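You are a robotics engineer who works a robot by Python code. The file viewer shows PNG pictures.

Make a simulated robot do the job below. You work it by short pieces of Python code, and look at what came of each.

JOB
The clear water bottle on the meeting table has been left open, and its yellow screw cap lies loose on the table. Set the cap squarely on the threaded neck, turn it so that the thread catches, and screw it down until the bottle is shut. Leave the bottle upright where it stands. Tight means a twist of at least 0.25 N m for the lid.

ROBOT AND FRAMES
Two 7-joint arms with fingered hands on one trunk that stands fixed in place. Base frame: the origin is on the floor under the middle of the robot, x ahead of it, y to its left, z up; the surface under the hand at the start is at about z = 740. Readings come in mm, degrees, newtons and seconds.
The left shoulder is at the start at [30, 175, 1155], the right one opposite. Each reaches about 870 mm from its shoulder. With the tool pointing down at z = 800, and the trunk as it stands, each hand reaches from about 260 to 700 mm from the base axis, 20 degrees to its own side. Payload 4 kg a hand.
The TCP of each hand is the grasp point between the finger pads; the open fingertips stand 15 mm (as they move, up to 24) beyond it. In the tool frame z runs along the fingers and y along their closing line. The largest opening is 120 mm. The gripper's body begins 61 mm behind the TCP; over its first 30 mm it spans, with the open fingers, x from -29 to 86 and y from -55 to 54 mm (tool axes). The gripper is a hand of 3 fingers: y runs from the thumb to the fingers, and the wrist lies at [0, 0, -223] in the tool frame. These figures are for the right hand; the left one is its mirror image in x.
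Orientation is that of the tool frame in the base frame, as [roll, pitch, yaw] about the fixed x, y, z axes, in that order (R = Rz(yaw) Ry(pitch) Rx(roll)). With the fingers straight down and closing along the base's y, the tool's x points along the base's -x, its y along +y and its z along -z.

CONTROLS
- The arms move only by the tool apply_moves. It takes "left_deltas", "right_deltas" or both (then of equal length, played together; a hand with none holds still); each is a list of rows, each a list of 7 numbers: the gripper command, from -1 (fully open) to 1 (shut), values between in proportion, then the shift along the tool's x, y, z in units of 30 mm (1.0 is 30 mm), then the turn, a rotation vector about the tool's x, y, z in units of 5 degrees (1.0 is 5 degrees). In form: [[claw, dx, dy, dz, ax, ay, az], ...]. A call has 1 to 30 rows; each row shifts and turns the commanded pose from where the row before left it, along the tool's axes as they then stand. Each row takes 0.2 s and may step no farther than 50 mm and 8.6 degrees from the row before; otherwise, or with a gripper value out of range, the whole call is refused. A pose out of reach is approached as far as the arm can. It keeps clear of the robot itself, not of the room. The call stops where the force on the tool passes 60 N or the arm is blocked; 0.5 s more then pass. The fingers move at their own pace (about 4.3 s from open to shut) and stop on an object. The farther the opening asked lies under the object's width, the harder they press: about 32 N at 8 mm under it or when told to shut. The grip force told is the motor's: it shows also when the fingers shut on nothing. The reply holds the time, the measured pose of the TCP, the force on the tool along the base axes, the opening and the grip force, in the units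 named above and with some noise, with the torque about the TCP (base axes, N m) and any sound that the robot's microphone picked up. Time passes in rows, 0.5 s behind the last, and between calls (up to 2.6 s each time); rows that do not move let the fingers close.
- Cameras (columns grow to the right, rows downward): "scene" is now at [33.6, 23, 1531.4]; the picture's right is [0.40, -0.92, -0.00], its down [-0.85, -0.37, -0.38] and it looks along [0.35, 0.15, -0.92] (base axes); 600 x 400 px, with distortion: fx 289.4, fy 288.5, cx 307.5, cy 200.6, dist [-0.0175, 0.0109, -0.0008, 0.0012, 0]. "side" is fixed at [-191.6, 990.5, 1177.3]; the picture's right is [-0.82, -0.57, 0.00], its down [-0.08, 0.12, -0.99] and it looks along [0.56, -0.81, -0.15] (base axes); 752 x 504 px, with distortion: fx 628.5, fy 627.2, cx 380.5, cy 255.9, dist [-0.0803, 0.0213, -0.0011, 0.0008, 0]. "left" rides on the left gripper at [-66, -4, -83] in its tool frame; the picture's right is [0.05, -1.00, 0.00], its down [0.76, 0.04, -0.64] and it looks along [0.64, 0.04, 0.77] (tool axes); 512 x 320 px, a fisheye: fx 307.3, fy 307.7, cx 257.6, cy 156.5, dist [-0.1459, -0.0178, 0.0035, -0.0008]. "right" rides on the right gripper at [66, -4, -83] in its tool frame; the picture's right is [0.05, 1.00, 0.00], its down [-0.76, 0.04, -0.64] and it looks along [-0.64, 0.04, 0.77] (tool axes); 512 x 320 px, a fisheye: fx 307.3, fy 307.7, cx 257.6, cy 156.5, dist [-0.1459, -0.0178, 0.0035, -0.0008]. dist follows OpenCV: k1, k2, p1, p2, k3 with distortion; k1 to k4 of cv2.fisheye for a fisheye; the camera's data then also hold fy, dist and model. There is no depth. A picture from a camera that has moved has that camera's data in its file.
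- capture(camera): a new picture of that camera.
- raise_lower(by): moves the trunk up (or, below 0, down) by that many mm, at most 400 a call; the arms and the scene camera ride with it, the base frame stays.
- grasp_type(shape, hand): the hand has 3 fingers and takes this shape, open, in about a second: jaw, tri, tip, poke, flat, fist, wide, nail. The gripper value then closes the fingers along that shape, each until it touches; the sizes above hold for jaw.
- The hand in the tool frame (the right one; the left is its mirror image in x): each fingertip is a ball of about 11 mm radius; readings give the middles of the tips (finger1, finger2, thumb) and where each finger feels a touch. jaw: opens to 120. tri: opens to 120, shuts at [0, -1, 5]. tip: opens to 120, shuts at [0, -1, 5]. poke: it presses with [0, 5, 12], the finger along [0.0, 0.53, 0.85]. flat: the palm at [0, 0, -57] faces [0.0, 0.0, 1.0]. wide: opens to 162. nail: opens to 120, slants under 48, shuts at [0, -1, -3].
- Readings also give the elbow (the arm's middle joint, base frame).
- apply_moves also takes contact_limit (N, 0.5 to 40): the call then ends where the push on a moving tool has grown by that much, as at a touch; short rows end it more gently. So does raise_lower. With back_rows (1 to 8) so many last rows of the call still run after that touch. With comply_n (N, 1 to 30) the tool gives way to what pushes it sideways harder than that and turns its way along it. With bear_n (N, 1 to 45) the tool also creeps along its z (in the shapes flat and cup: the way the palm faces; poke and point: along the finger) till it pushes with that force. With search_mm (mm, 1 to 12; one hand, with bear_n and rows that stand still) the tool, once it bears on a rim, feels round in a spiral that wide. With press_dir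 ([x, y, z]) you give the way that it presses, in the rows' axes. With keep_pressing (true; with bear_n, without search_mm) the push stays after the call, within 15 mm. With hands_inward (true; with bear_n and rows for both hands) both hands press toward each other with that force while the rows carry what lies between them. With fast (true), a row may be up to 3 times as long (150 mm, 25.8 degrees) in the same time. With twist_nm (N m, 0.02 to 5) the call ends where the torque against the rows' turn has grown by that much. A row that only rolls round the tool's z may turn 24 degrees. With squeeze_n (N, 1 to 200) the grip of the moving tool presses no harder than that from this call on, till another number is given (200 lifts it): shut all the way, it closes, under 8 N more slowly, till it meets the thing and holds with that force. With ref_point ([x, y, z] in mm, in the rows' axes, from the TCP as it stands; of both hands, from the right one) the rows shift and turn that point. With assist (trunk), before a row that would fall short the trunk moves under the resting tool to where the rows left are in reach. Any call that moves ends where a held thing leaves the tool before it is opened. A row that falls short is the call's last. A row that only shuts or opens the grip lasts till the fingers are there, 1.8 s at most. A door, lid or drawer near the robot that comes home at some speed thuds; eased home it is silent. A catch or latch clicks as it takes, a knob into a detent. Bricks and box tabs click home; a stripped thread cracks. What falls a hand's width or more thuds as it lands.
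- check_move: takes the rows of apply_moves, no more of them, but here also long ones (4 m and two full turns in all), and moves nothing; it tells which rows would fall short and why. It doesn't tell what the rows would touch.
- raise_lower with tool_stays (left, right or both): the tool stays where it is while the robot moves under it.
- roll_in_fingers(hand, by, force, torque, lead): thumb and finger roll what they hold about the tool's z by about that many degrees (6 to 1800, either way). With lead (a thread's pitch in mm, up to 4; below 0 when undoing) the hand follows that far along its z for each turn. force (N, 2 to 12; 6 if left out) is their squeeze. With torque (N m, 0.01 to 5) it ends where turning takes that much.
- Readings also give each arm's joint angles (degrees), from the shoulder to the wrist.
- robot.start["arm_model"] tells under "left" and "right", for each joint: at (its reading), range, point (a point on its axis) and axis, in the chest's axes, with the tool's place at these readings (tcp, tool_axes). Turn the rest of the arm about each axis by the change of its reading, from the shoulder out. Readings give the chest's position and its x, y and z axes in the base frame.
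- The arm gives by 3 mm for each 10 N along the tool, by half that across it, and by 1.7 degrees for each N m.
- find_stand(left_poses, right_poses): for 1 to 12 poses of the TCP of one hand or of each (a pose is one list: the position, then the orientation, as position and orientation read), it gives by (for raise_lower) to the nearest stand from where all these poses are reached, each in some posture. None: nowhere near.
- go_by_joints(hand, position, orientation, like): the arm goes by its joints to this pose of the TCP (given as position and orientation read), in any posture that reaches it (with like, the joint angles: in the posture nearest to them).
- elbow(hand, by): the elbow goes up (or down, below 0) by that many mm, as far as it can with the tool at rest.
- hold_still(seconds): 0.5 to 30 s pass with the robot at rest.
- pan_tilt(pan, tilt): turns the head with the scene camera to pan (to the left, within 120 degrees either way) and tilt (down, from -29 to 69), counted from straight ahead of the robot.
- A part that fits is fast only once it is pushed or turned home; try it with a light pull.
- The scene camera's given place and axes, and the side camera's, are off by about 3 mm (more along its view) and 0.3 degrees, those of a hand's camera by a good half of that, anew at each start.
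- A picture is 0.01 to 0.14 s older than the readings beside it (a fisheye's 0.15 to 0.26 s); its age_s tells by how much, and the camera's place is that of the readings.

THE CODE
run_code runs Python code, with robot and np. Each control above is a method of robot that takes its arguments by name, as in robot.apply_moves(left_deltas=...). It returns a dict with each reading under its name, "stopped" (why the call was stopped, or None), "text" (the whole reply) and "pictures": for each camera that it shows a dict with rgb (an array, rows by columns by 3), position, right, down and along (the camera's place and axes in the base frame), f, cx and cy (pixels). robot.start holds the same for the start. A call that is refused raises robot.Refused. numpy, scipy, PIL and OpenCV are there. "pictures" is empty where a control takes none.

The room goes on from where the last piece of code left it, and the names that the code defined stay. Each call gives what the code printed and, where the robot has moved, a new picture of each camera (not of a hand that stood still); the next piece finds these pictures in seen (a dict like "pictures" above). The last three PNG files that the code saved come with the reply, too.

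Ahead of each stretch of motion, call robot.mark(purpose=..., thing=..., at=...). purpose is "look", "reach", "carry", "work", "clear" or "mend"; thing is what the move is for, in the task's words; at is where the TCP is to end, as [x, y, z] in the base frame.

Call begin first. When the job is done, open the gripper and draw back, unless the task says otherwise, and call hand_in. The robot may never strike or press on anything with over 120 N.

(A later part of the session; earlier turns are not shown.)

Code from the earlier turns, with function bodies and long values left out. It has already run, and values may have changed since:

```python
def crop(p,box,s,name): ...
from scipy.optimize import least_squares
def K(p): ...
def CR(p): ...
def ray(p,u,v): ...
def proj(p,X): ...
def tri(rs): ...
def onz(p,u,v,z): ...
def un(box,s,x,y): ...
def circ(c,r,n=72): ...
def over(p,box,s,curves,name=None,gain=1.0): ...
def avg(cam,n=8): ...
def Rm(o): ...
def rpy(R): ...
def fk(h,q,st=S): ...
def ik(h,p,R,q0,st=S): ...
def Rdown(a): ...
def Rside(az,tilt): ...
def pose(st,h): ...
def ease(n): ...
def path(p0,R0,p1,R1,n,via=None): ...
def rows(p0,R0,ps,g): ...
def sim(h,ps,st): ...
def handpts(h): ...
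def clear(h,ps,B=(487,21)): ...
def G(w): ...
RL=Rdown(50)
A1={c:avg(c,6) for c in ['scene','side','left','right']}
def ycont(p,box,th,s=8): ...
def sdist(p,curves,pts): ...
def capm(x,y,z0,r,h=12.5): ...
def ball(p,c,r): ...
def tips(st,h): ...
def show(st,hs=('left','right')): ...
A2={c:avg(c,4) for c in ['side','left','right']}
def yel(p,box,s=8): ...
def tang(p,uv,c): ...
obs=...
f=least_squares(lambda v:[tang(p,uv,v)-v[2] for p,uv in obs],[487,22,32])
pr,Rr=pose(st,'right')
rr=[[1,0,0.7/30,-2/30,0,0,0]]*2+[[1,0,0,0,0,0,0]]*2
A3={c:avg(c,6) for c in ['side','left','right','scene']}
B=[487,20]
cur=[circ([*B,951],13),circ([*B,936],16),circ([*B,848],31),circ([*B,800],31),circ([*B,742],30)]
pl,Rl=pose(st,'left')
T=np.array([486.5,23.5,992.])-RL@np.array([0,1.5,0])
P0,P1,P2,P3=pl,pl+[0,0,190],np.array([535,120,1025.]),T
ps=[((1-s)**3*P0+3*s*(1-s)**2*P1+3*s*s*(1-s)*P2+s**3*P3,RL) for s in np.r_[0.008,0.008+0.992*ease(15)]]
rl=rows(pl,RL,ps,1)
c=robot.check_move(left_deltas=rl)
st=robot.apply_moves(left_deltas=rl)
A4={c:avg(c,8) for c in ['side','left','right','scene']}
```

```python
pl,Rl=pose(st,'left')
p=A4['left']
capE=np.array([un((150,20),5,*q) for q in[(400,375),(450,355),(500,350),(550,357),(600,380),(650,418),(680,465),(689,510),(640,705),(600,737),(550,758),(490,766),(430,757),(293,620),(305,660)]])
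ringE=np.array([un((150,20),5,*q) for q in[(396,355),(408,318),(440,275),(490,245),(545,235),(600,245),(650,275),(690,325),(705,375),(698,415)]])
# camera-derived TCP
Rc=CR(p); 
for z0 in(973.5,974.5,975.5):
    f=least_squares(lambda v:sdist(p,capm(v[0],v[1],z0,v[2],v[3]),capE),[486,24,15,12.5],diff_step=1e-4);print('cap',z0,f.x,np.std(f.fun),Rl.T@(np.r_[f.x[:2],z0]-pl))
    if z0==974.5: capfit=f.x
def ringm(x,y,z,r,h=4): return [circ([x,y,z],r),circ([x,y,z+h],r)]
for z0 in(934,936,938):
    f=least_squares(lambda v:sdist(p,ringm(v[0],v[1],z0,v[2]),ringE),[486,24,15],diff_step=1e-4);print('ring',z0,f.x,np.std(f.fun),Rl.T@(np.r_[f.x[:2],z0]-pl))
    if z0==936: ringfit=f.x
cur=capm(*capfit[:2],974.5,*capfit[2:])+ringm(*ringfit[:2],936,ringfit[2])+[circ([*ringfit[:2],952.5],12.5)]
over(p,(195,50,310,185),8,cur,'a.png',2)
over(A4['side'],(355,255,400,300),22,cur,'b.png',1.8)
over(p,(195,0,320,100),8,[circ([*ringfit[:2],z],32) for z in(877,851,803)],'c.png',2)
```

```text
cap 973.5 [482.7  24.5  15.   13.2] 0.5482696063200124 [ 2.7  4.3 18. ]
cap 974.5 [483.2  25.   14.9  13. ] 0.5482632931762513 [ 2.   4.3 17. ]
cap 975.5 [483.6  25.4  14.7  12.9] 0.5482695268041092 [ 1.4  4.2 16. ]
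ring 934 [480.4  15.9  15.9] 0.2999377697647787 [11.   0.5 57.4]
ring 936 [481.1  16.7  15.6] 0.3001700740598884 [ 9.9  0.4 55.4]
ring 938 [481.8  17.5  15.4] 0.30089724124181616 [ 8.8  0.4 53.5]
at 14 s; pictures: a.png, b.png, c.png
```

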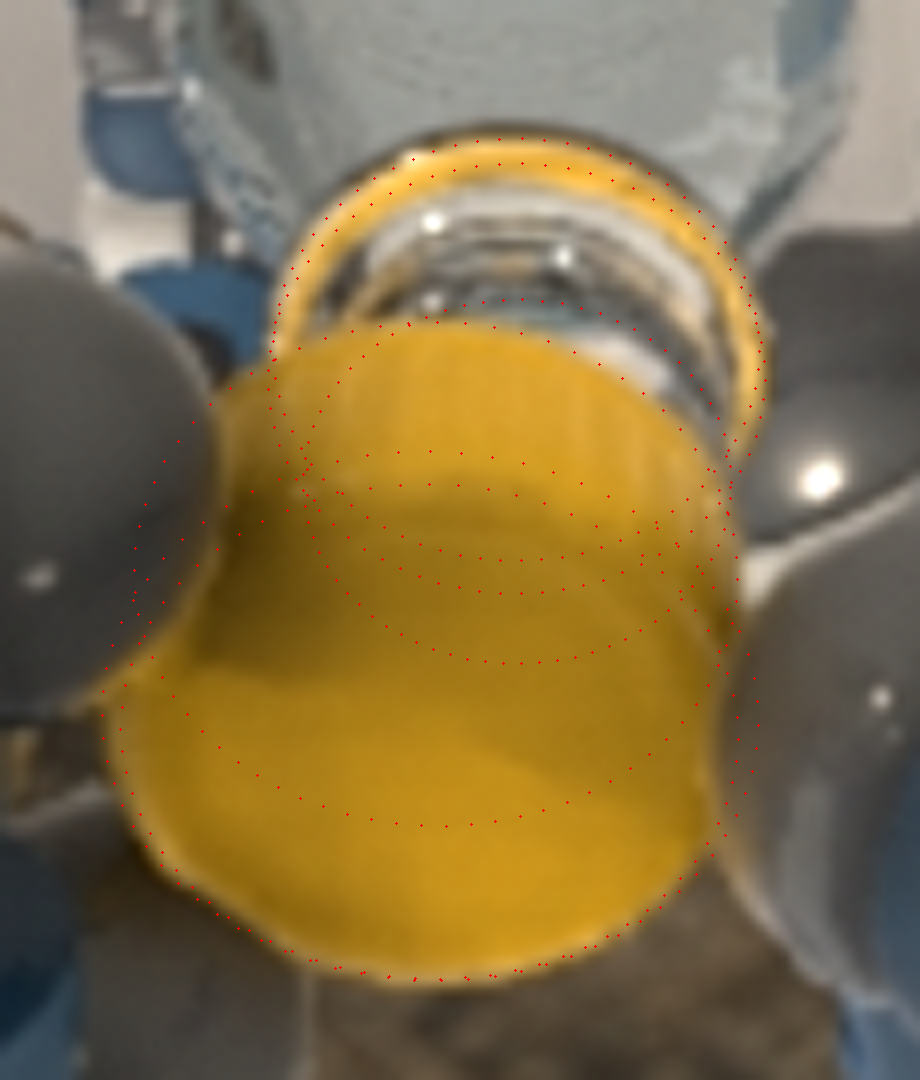

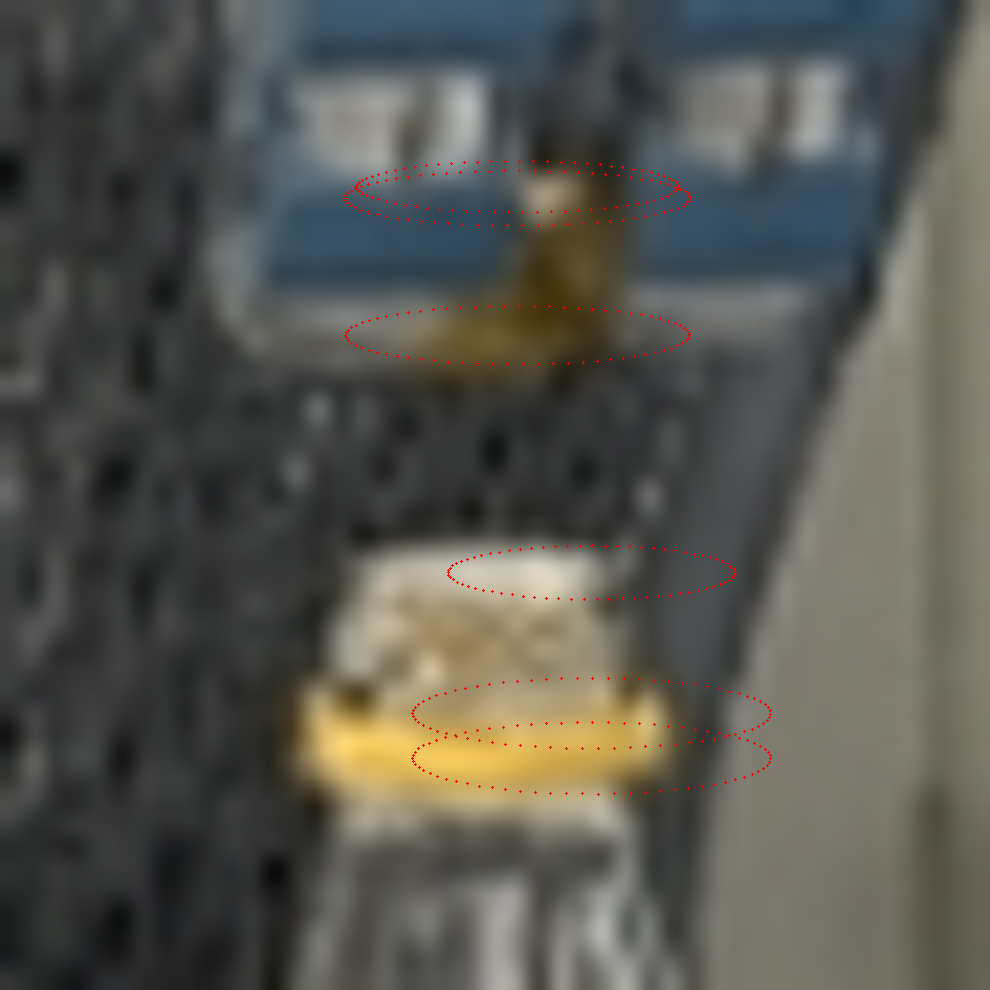

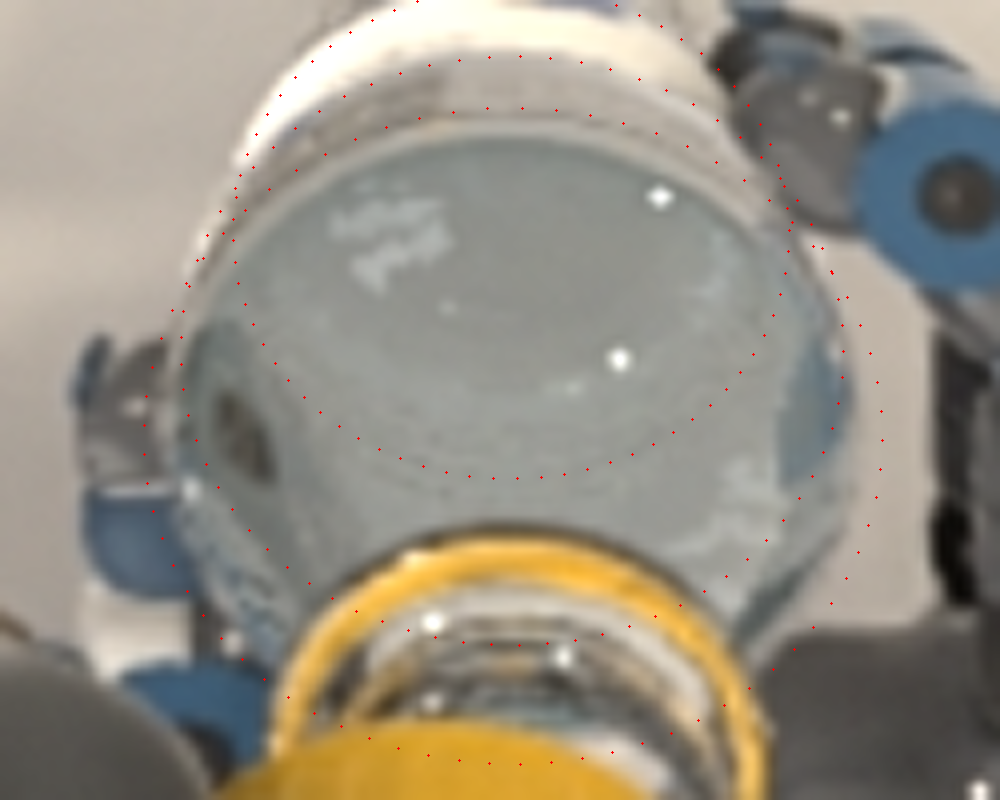

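```python
A5={c:avg(c,8) for c in ['side','left','right','scene']}
p=A5['left'];print(p['position'],A4['left']['position'],p['age_s'])
over(p,(195,50,310,185),8,cur,'a.png',2)
over(A5['side'],(355,255,400,300),22,cur,'b.png',1.8)
print(robot.capture(camera='left').keys())
```

```text
[ 531.1   71.1 1075.2] [ 531.1   71.1 1075.2] 0.222
dict_keys(['stopped', 'text', 'taken', 'pictures'])
at 14 s; pictures: a.png, b.png
```

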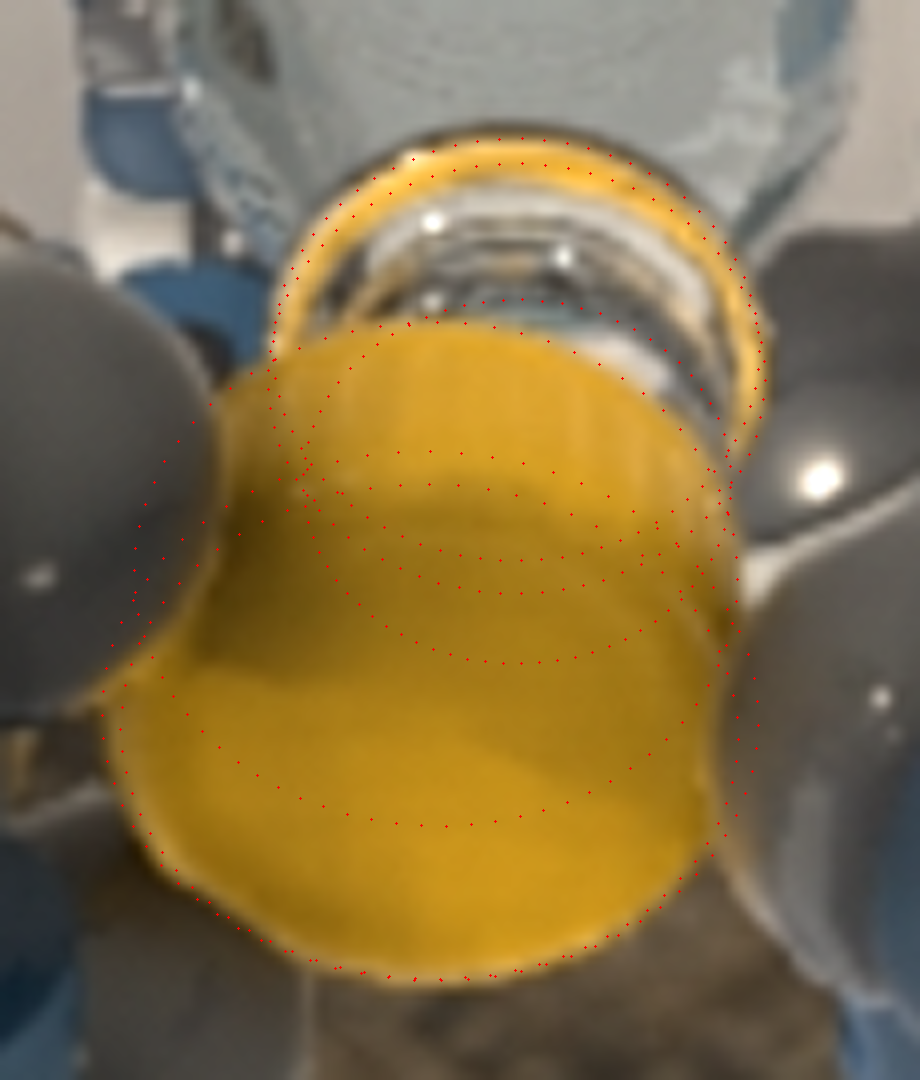

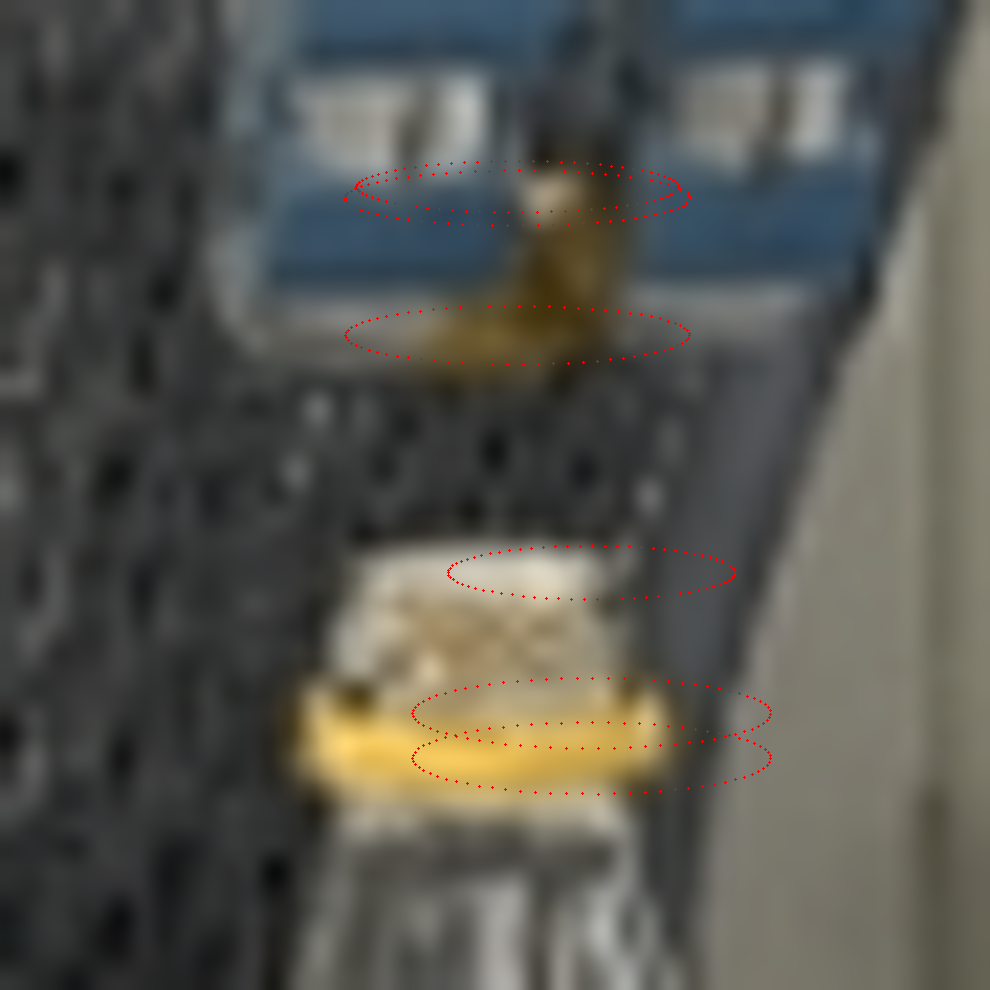

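```python
st=robot.hold_still(seconds=0.5);show(st)
A5={c:avg(c,8) for c in ['side','left','right','scene']}
p=A5['left'];print(p['position'],A4['left']['position'],p['age_s'])
over(p,(195,50,310,185),8,cur,'a.png',2)
over(A5['side'],(355,255,400,300),22,cur,'b.png',1.8)
```

```text
t 14.5 stopped None
left_position: [486.4, 23.3, 990.9]
left_orientation: [179.9, 0.2, -130.0]
left_ft_force: [1.2, 0.0, 0.5]
left_mean force: [-0.02, -0.46, -0.1]
left_torque: [-0.01, -0.03, 0.01]
left_width: 21.7
left_gripper_force: 14.8
left_fingertips: [[-16.0, 20.6, 5.6], [16.4, 19.6, 3.9], [0.1, -21.4, 3.0]]
left_touch: [[-10.2, 13.6, 4.7], [10.2, 13.7, 5.0], [-1.1, -12.7, 4.1]]
left_joint angles: [-38.3, 47.3, -26.6, 95.3, 0.0, 47.1, 158.3]
right_position: [486.3, 20.6, 826.2]
right_orientation: [-145.2, -89.6, 40.7]
right_ft_force: [-1.1, 1.3, 1.1]
right_mean force: [-1.13, 1.42, 1.08]
right_torque: [-0.03, 0.03, -0.02]
right_width: 56.0
right_gripper_force: 15.3
right_fingertips: [[15.0, 37.6, 4.2], [-15.2, 37.9, 4.5], [0.4, -40.4, 3.2]]
right_touch: [[15.7, 29.5, 4.6], [-14.7, 29.7, 3.8], [0.7, -30.8, 3.6]]
right_joint angles: [43.7, 91.8, 32.4, 86.3, 46.8, 44.7, -71.0]
chest position: [0.2, -0.6, 1155.7]
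[ 532.3   71.2 1074.2] [ 531.1   71.1 1075.2] 0.233
at 14 s; pictures: scene, side, a.png, b.png
```

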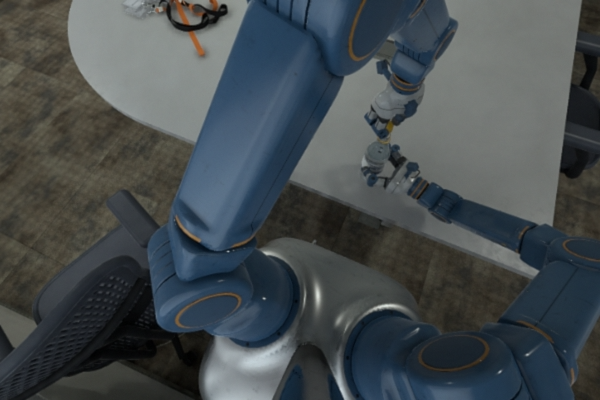

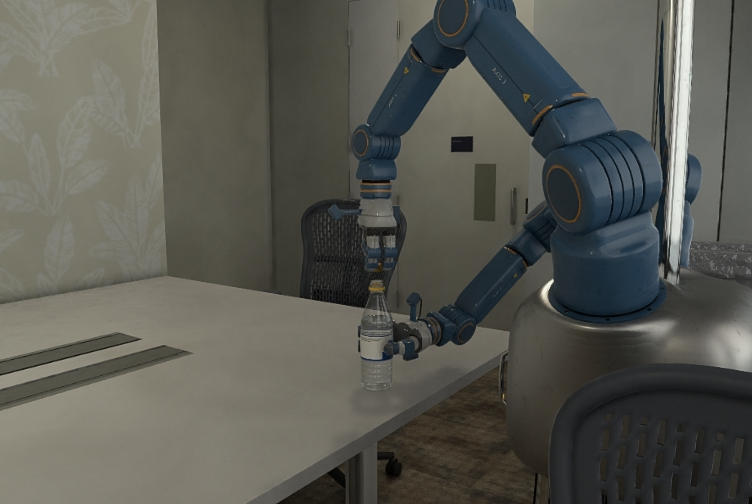

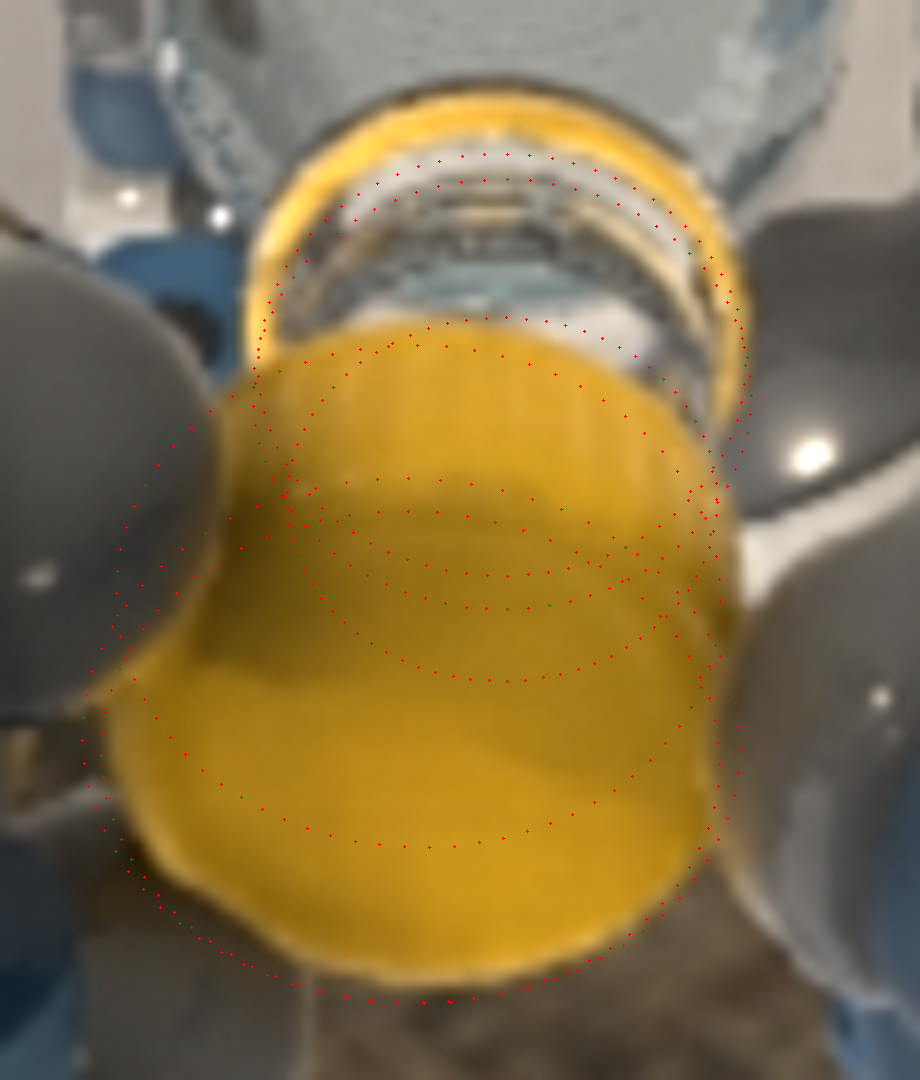

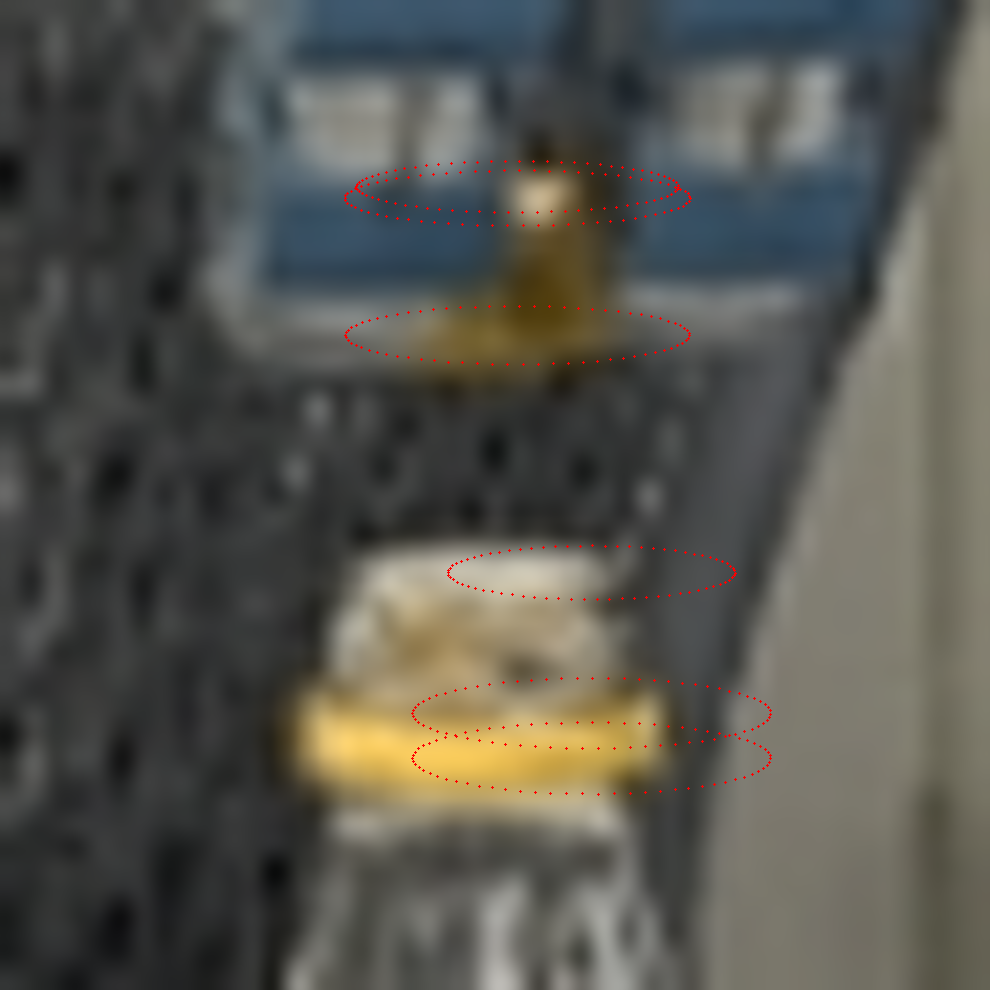

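```python
def toolcam(p,pl,Rl):
    q=dict(p); Rc=CR(p) # axes as read, place from the TCP pose
    q['position']=pl+Rl@np.array([-66,-4,-83.]); return q
pl,Rl=pose(st,'left');pl=np.array([487.3,23.4,991.1])
p=toolcam(A5['left'],pl,Rl)
print((CR(p)@Rl).round(3).tolist())
ringE=np.array([un((195,50),8,*q) for q in[(246,330),(253,265),(290,190),(350,130),(420,98),(490,89),(560,98),(630,128),(695,185),(738,260),(750,330),(742,400)]])
z0=pl[2]-17
f=least_squares(lambda v:sdist(p,capm(v[0],v[1],z0,v[2],v[3]),capE),[486,24,15,12.5],diff_step=1e-4);capfit=f.x;print('cap',f.x,np.std(f.fun),Rl.T@(np.r_[f.x[:2],z0]-pl))
for zr in(932,934,936,938):
    f=least_squares(lambda v:sdist(p,ringm(v[0],v[1],zr,v[2]),ringE),[486,24,15],diff_step=1e-4);print('ring',zr,f.x,np.std(f.fun),Rl.T@(np.r_[f.x[:2],zr]-pl),'shift',f.x[:2]-capfit[:2])
tp=[pl+Rl@np.array(t) for t in st['left_fingertips']]
line=np.array([pl+Rl@np.array([0,0,z]) for z in np.arange(-230,20,4)])
cur=[ball(A5['side'],t,11) for t in tp]+[line,circ(pl+Rl@np.array([0,1.8,17]),15),circ([487.3,22,938],15.6)]
over(A5['side'],(340,170,415,300),8,cur,'a.png',1.8)
over(A5['side'],(355,255,400,300),22,cur,'b.png',2.2)
cur=[ball(A5['scene'],t,11) for t in tp]+[line,circ(pl+Rl@np.array([0,1.8,17]),15),circ(pl+Rl@np.array([0,1.8,4]),15),circ([487.3,22,938],15.6)]
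over(A5['scene'],(362,105,412,155),20,cur,'c.png',1.6)
```

```text
[[0.056, -0.998, -0.003], [0.766, 0.045, -0.642], [0.641, 0.033, 0.767]]
cap [484.9  25.   14.8  13. ] 0.5489458860782019 [ 0.4  2.8 17. ]
ring 932 [482.8  18.3  16.2] 0.30318439244819023 [ 7.   0.1 59.1] shift [-2.1 -6.6]
ring 934 [483.5  19.1  15.9] 0.30083436174136347 [ 6.   0.1 57.1] shift [-1.4 -5.9]
ring 936 [484.2  19.8  15.7] 0.29847277109675574 [ 4.9  0.  55.1] shift [-0.7 -5.1]
ring 938 [484.9  20.6  15.5] 0.29610806718127575 [ 3.9 -0.1 53.1] shift [-0.  -4.4]
at 14 s; pictures: a.png, b.png, c.png
```

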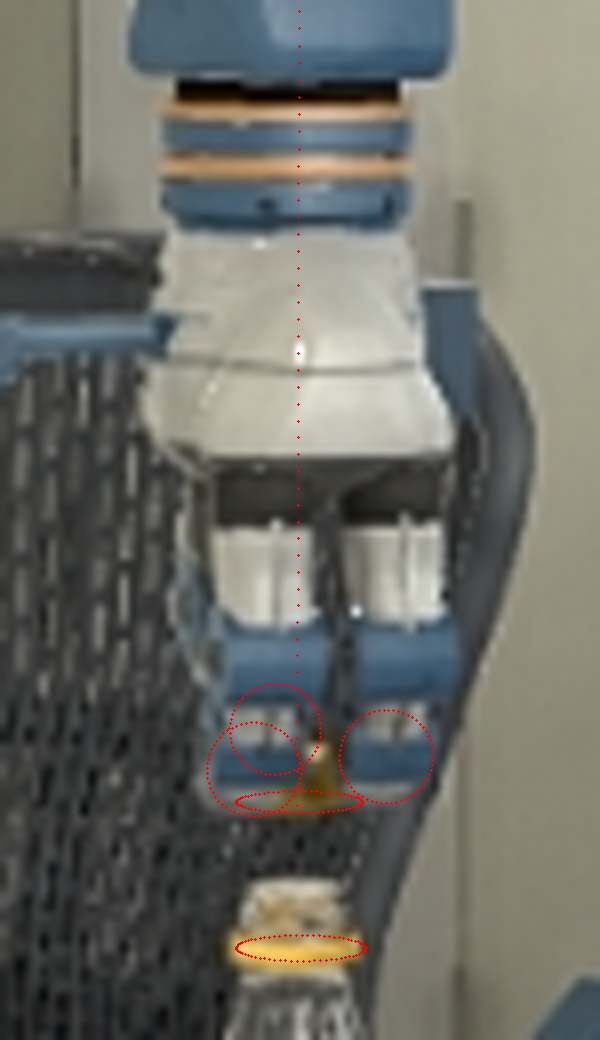

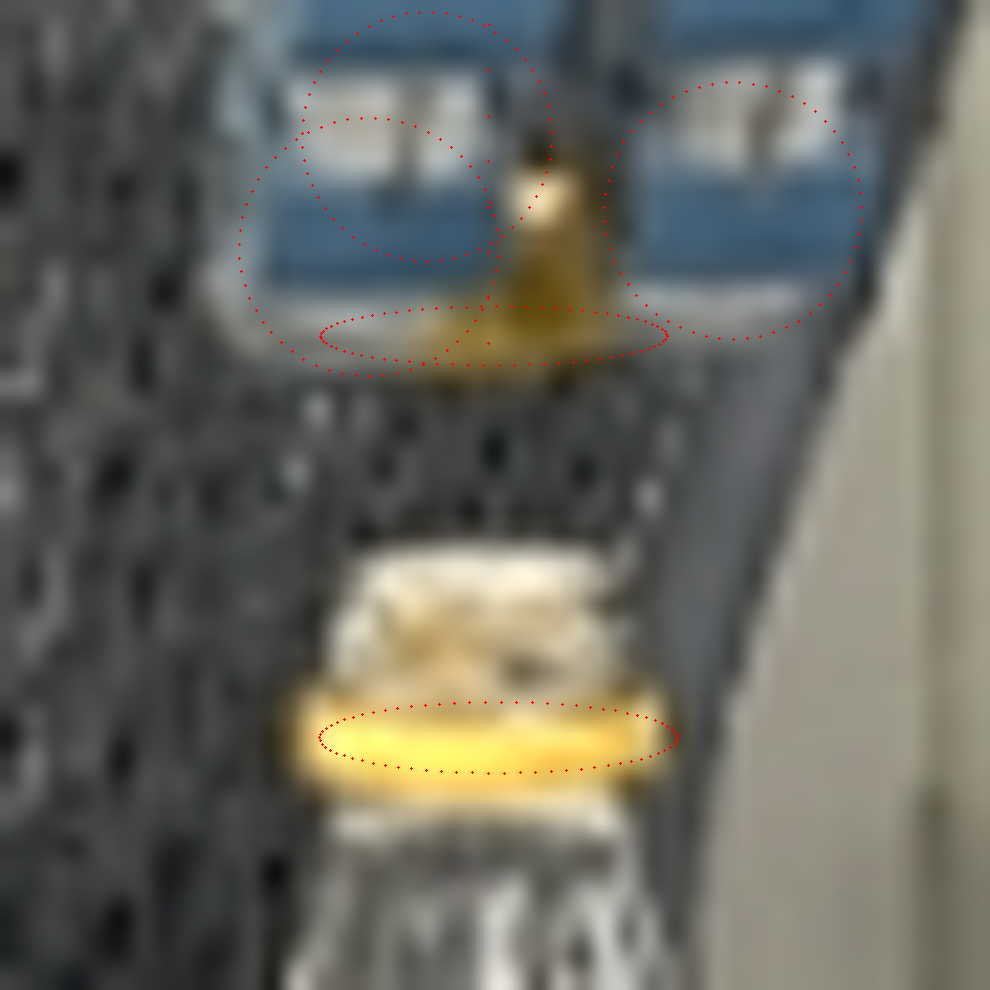

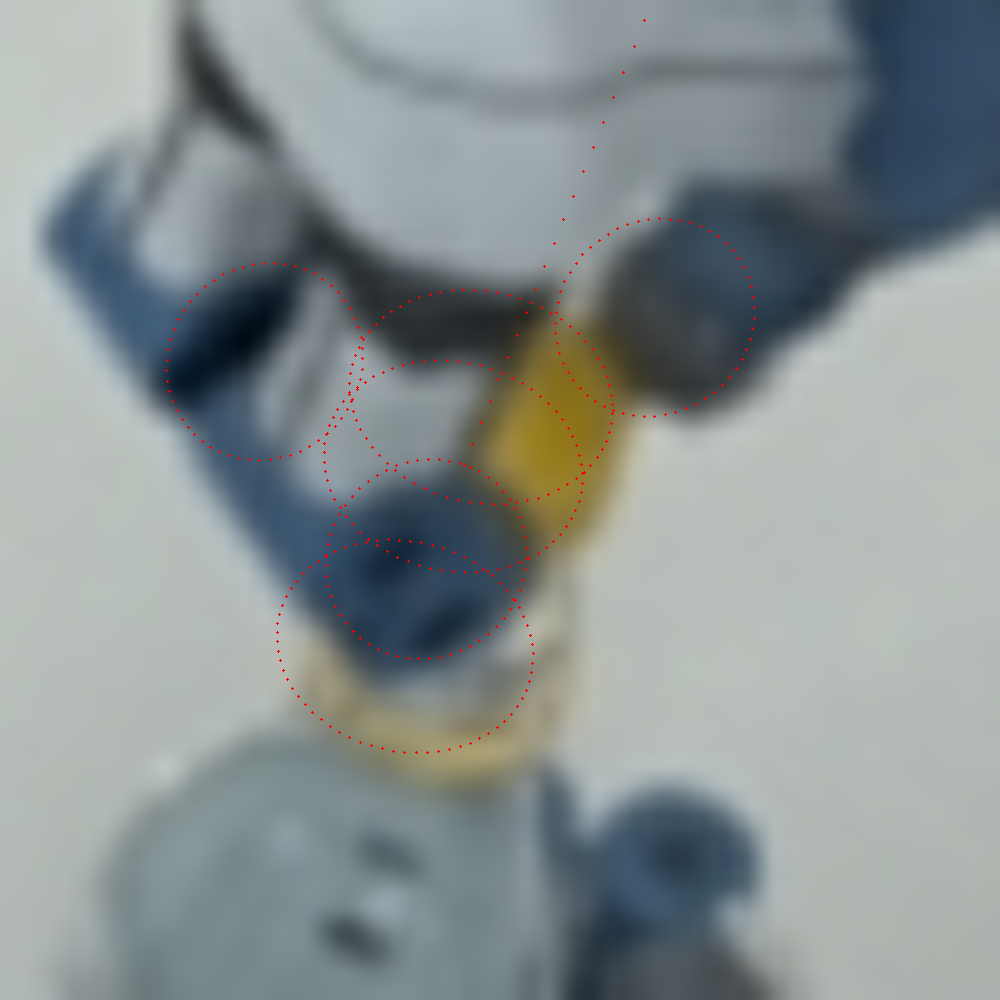

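```python
d=np.array([3.0,-2.8,18])/30
w=np.diff(np.r_[0,ease(4)])
st=robot.apply_moves(left_deltas=[[1,*(d*k).tolist(),0,0,0] for k in w]+[[1,0,0,0,0,0,0]]*2);show(st,['left'])
A6={c:avg(c,8) for c in ['side','left','scene']}
pl,Rl=pose(st,'left');p=toolcam(A6['left'],pl,Rl)
cc=pl+Rl@np.array([0.4,2.8,17])
over(p,(195,50,310,185),8,capm(*cc,14.8,13)+ringm(cc[0],cc[1],936,15.7),'a.png',2)
line=np.array([pl+Rl@np.array([0,0,z]) for z in np.arange(-230,20,4)])
cur=[line,circ(pl+Rl@np.array([0,1.8,17]),15),circ([487.3,22,938],15.6)]
over(A6['side'],(355,255,400,300),22,cur,'b.png',2.2)
over(A6['scene'],(362,105,412,155),20,cur,'c.png',1.6)
```

```text
t 15.8 stopped None
left_position: [488.0, 19.5, 972.6]
left_orientation: [179.9, 0.2, -130.0]
left_ft_force: [-1.0, 0.0, 0.4]
left_mean force: [0.39, -0.39, -0.46]
left_torque: [0.02, -0.03, 0.0]
left_width: 21.4
left_gripper_force: 15.3
left_fingertips: [[-15.3, 19.7, 5.2], [15.3, 20.4, 4.9], [0.1, -21.4, 3.0]]
left_touch: [[-9.5, 12.9, 4.3], [11.0, 14.2, 5.3], [-1.8, -12.5, 4.5]]
left_joint angles: [-37.6, 49.7, -26.2, 95.2, 0.7, 44.8, 158.3]
left joints allow a turn about the tool's z of: [360.0, -60.0]
chest position: [0.1, -0.6, 1155.7]
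at 16 s; pictures: scene, left, side, a.png, b.png, c.png
```

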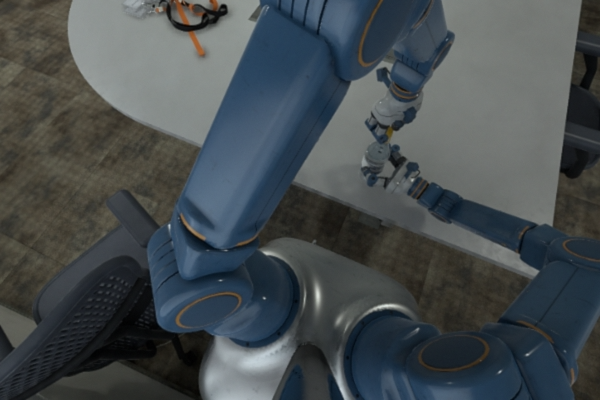

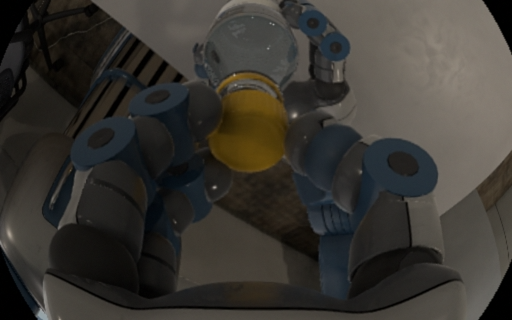

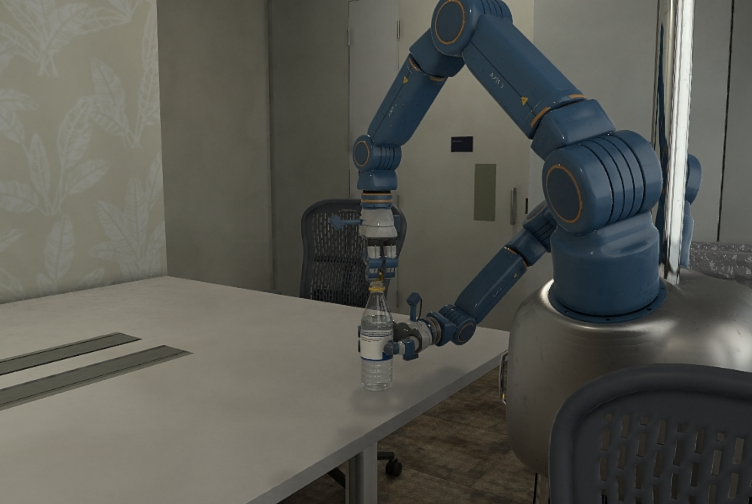

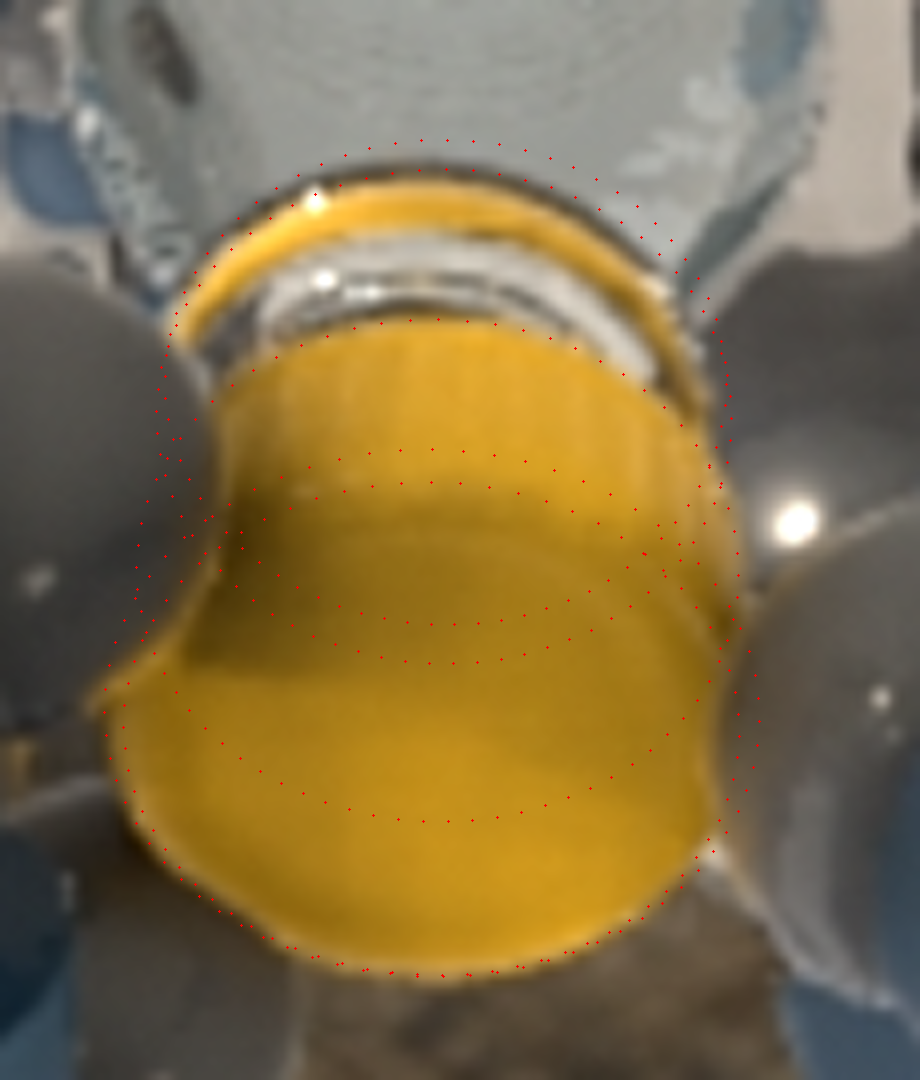

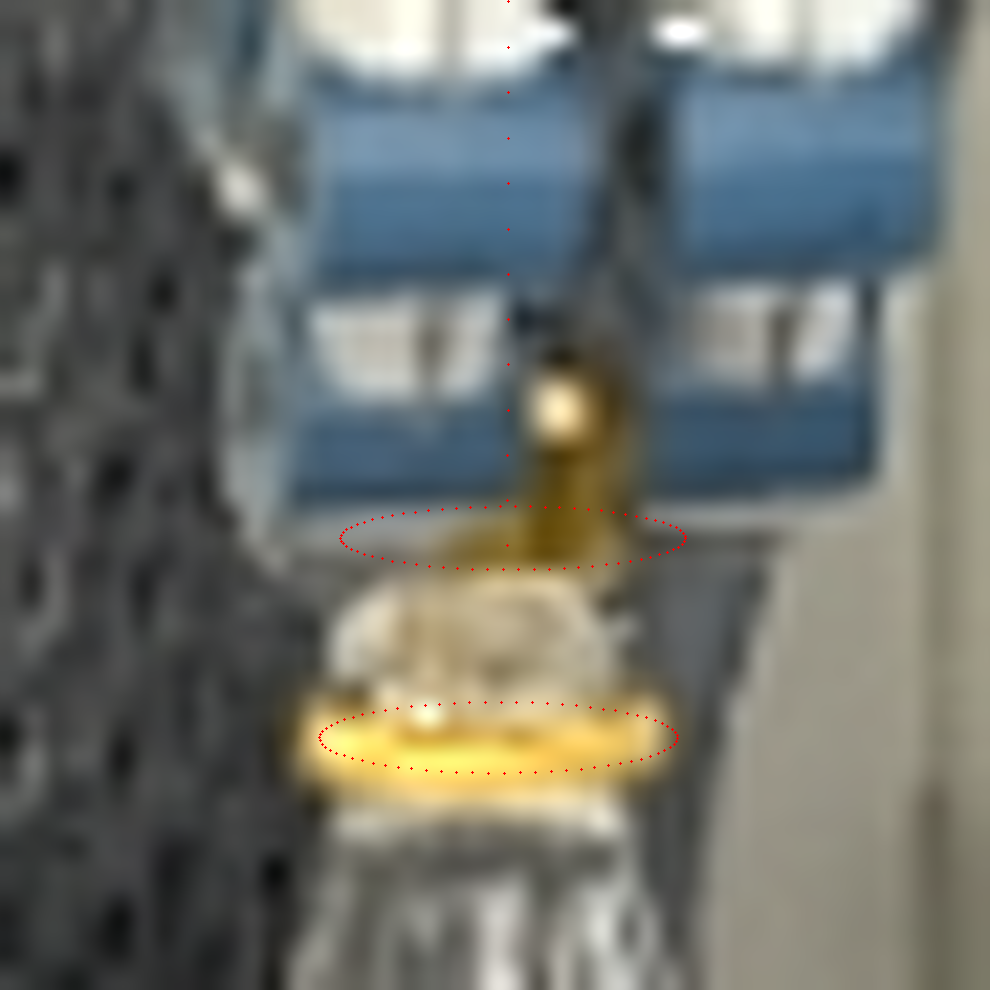

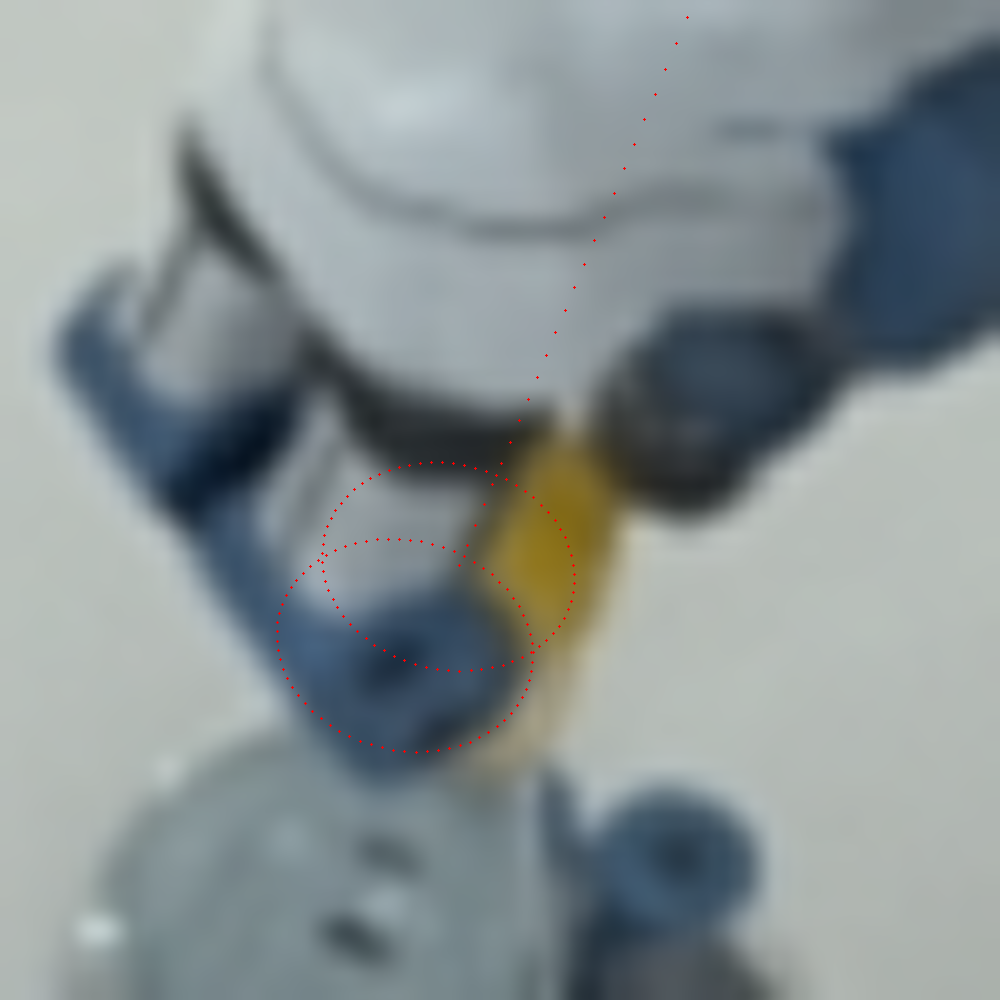

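```python
st=robot.apply_moves(left_deltas=[[1,0.4/30,0.5/30,1/30,0,0,0]]+[[1,0,0,1/30,0,0,0]]*12,contact_limit=3);show(st)
def look(st,n=6):
    A={c:avg(c,n) for c in ['side','left','scene']}
    pl,Rl=pose(st,'left');p=toolcam(A['left'],pl,Rl)
    cc=pl+Rl@np.array([0.4,2.8,17])
    over(p,(195,50,310,185),8,capm(*cc,14.8,13)+ringm(cc[0],cc[1],937.5,15.5),'a.png',2)
    over(A['side'],(355,255,400,300),22,[circ([487.3,22,938],15.6)],'b.png',2.0)
    return A
A7=look(st)
```

```text
t 18.9 stopped stopped in row 13 (left hand): the force on the tool changed by as much as was asked; the commanded pose now lies on the row's line, as far along as the tool got
left_position: [487.8, 18.4, 963.7]
left_orientation: [179.9, 0.2, -130.1]
left_ft_force: [0.2, 0.5, 0.9]
left_torque: [0.03, -0.04, 0.0]
left_width: 21.8
left_gripper_force: 15.1
left_fingertips: [[-15.3, 19.7, 5.2], [15.3, 20.4, 4.9], [0.1, -21.4, 3.0]]
left_touch: [[-9.7, 15.5, 6.2], [9.7, 14.1, 4.8], [-0.6, -13.2, 3.4]]
left_joint angles: [-38.5, 51.1, -27.9, 95.4, 3.1, 43.7, 156.5]
right_position: [486.3, 20.5, 826.2]
right_orientation: [-143.5, -89.6, 39.1]
right_ft_force: [-0.3, 0.4, 0.5]
right_torque: [0.0, 0.02, 0.02]
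right_width: 55.7
right_gripper_force: 14.8
right_fingertips: [[15.0, 37.6, 4.2], [-15.2, 37.9, 4.5], [0.4, -40.4, 3.2]]
right_touch: [[15.2, 29.8, 3.4], [-15.2, 29.9, 3.2], [-0.3, -31.3, 4.9]]
right_joint angles: [43.7, 91.8, 32.3, 86.1, 46.7, 44.8, -70.9]
left joints allow a turn about the tool's z of: [360.0, -60.0]
chest position: [0.1, -0.7, 1156.4]
stopped in row 13 (left hand): the force on the tool changed by as much as was asked; the commanded pose now lies on the row's line, as far along as the tool got
at 19 s; pictures: scene, left, side, a.png, b.png
```

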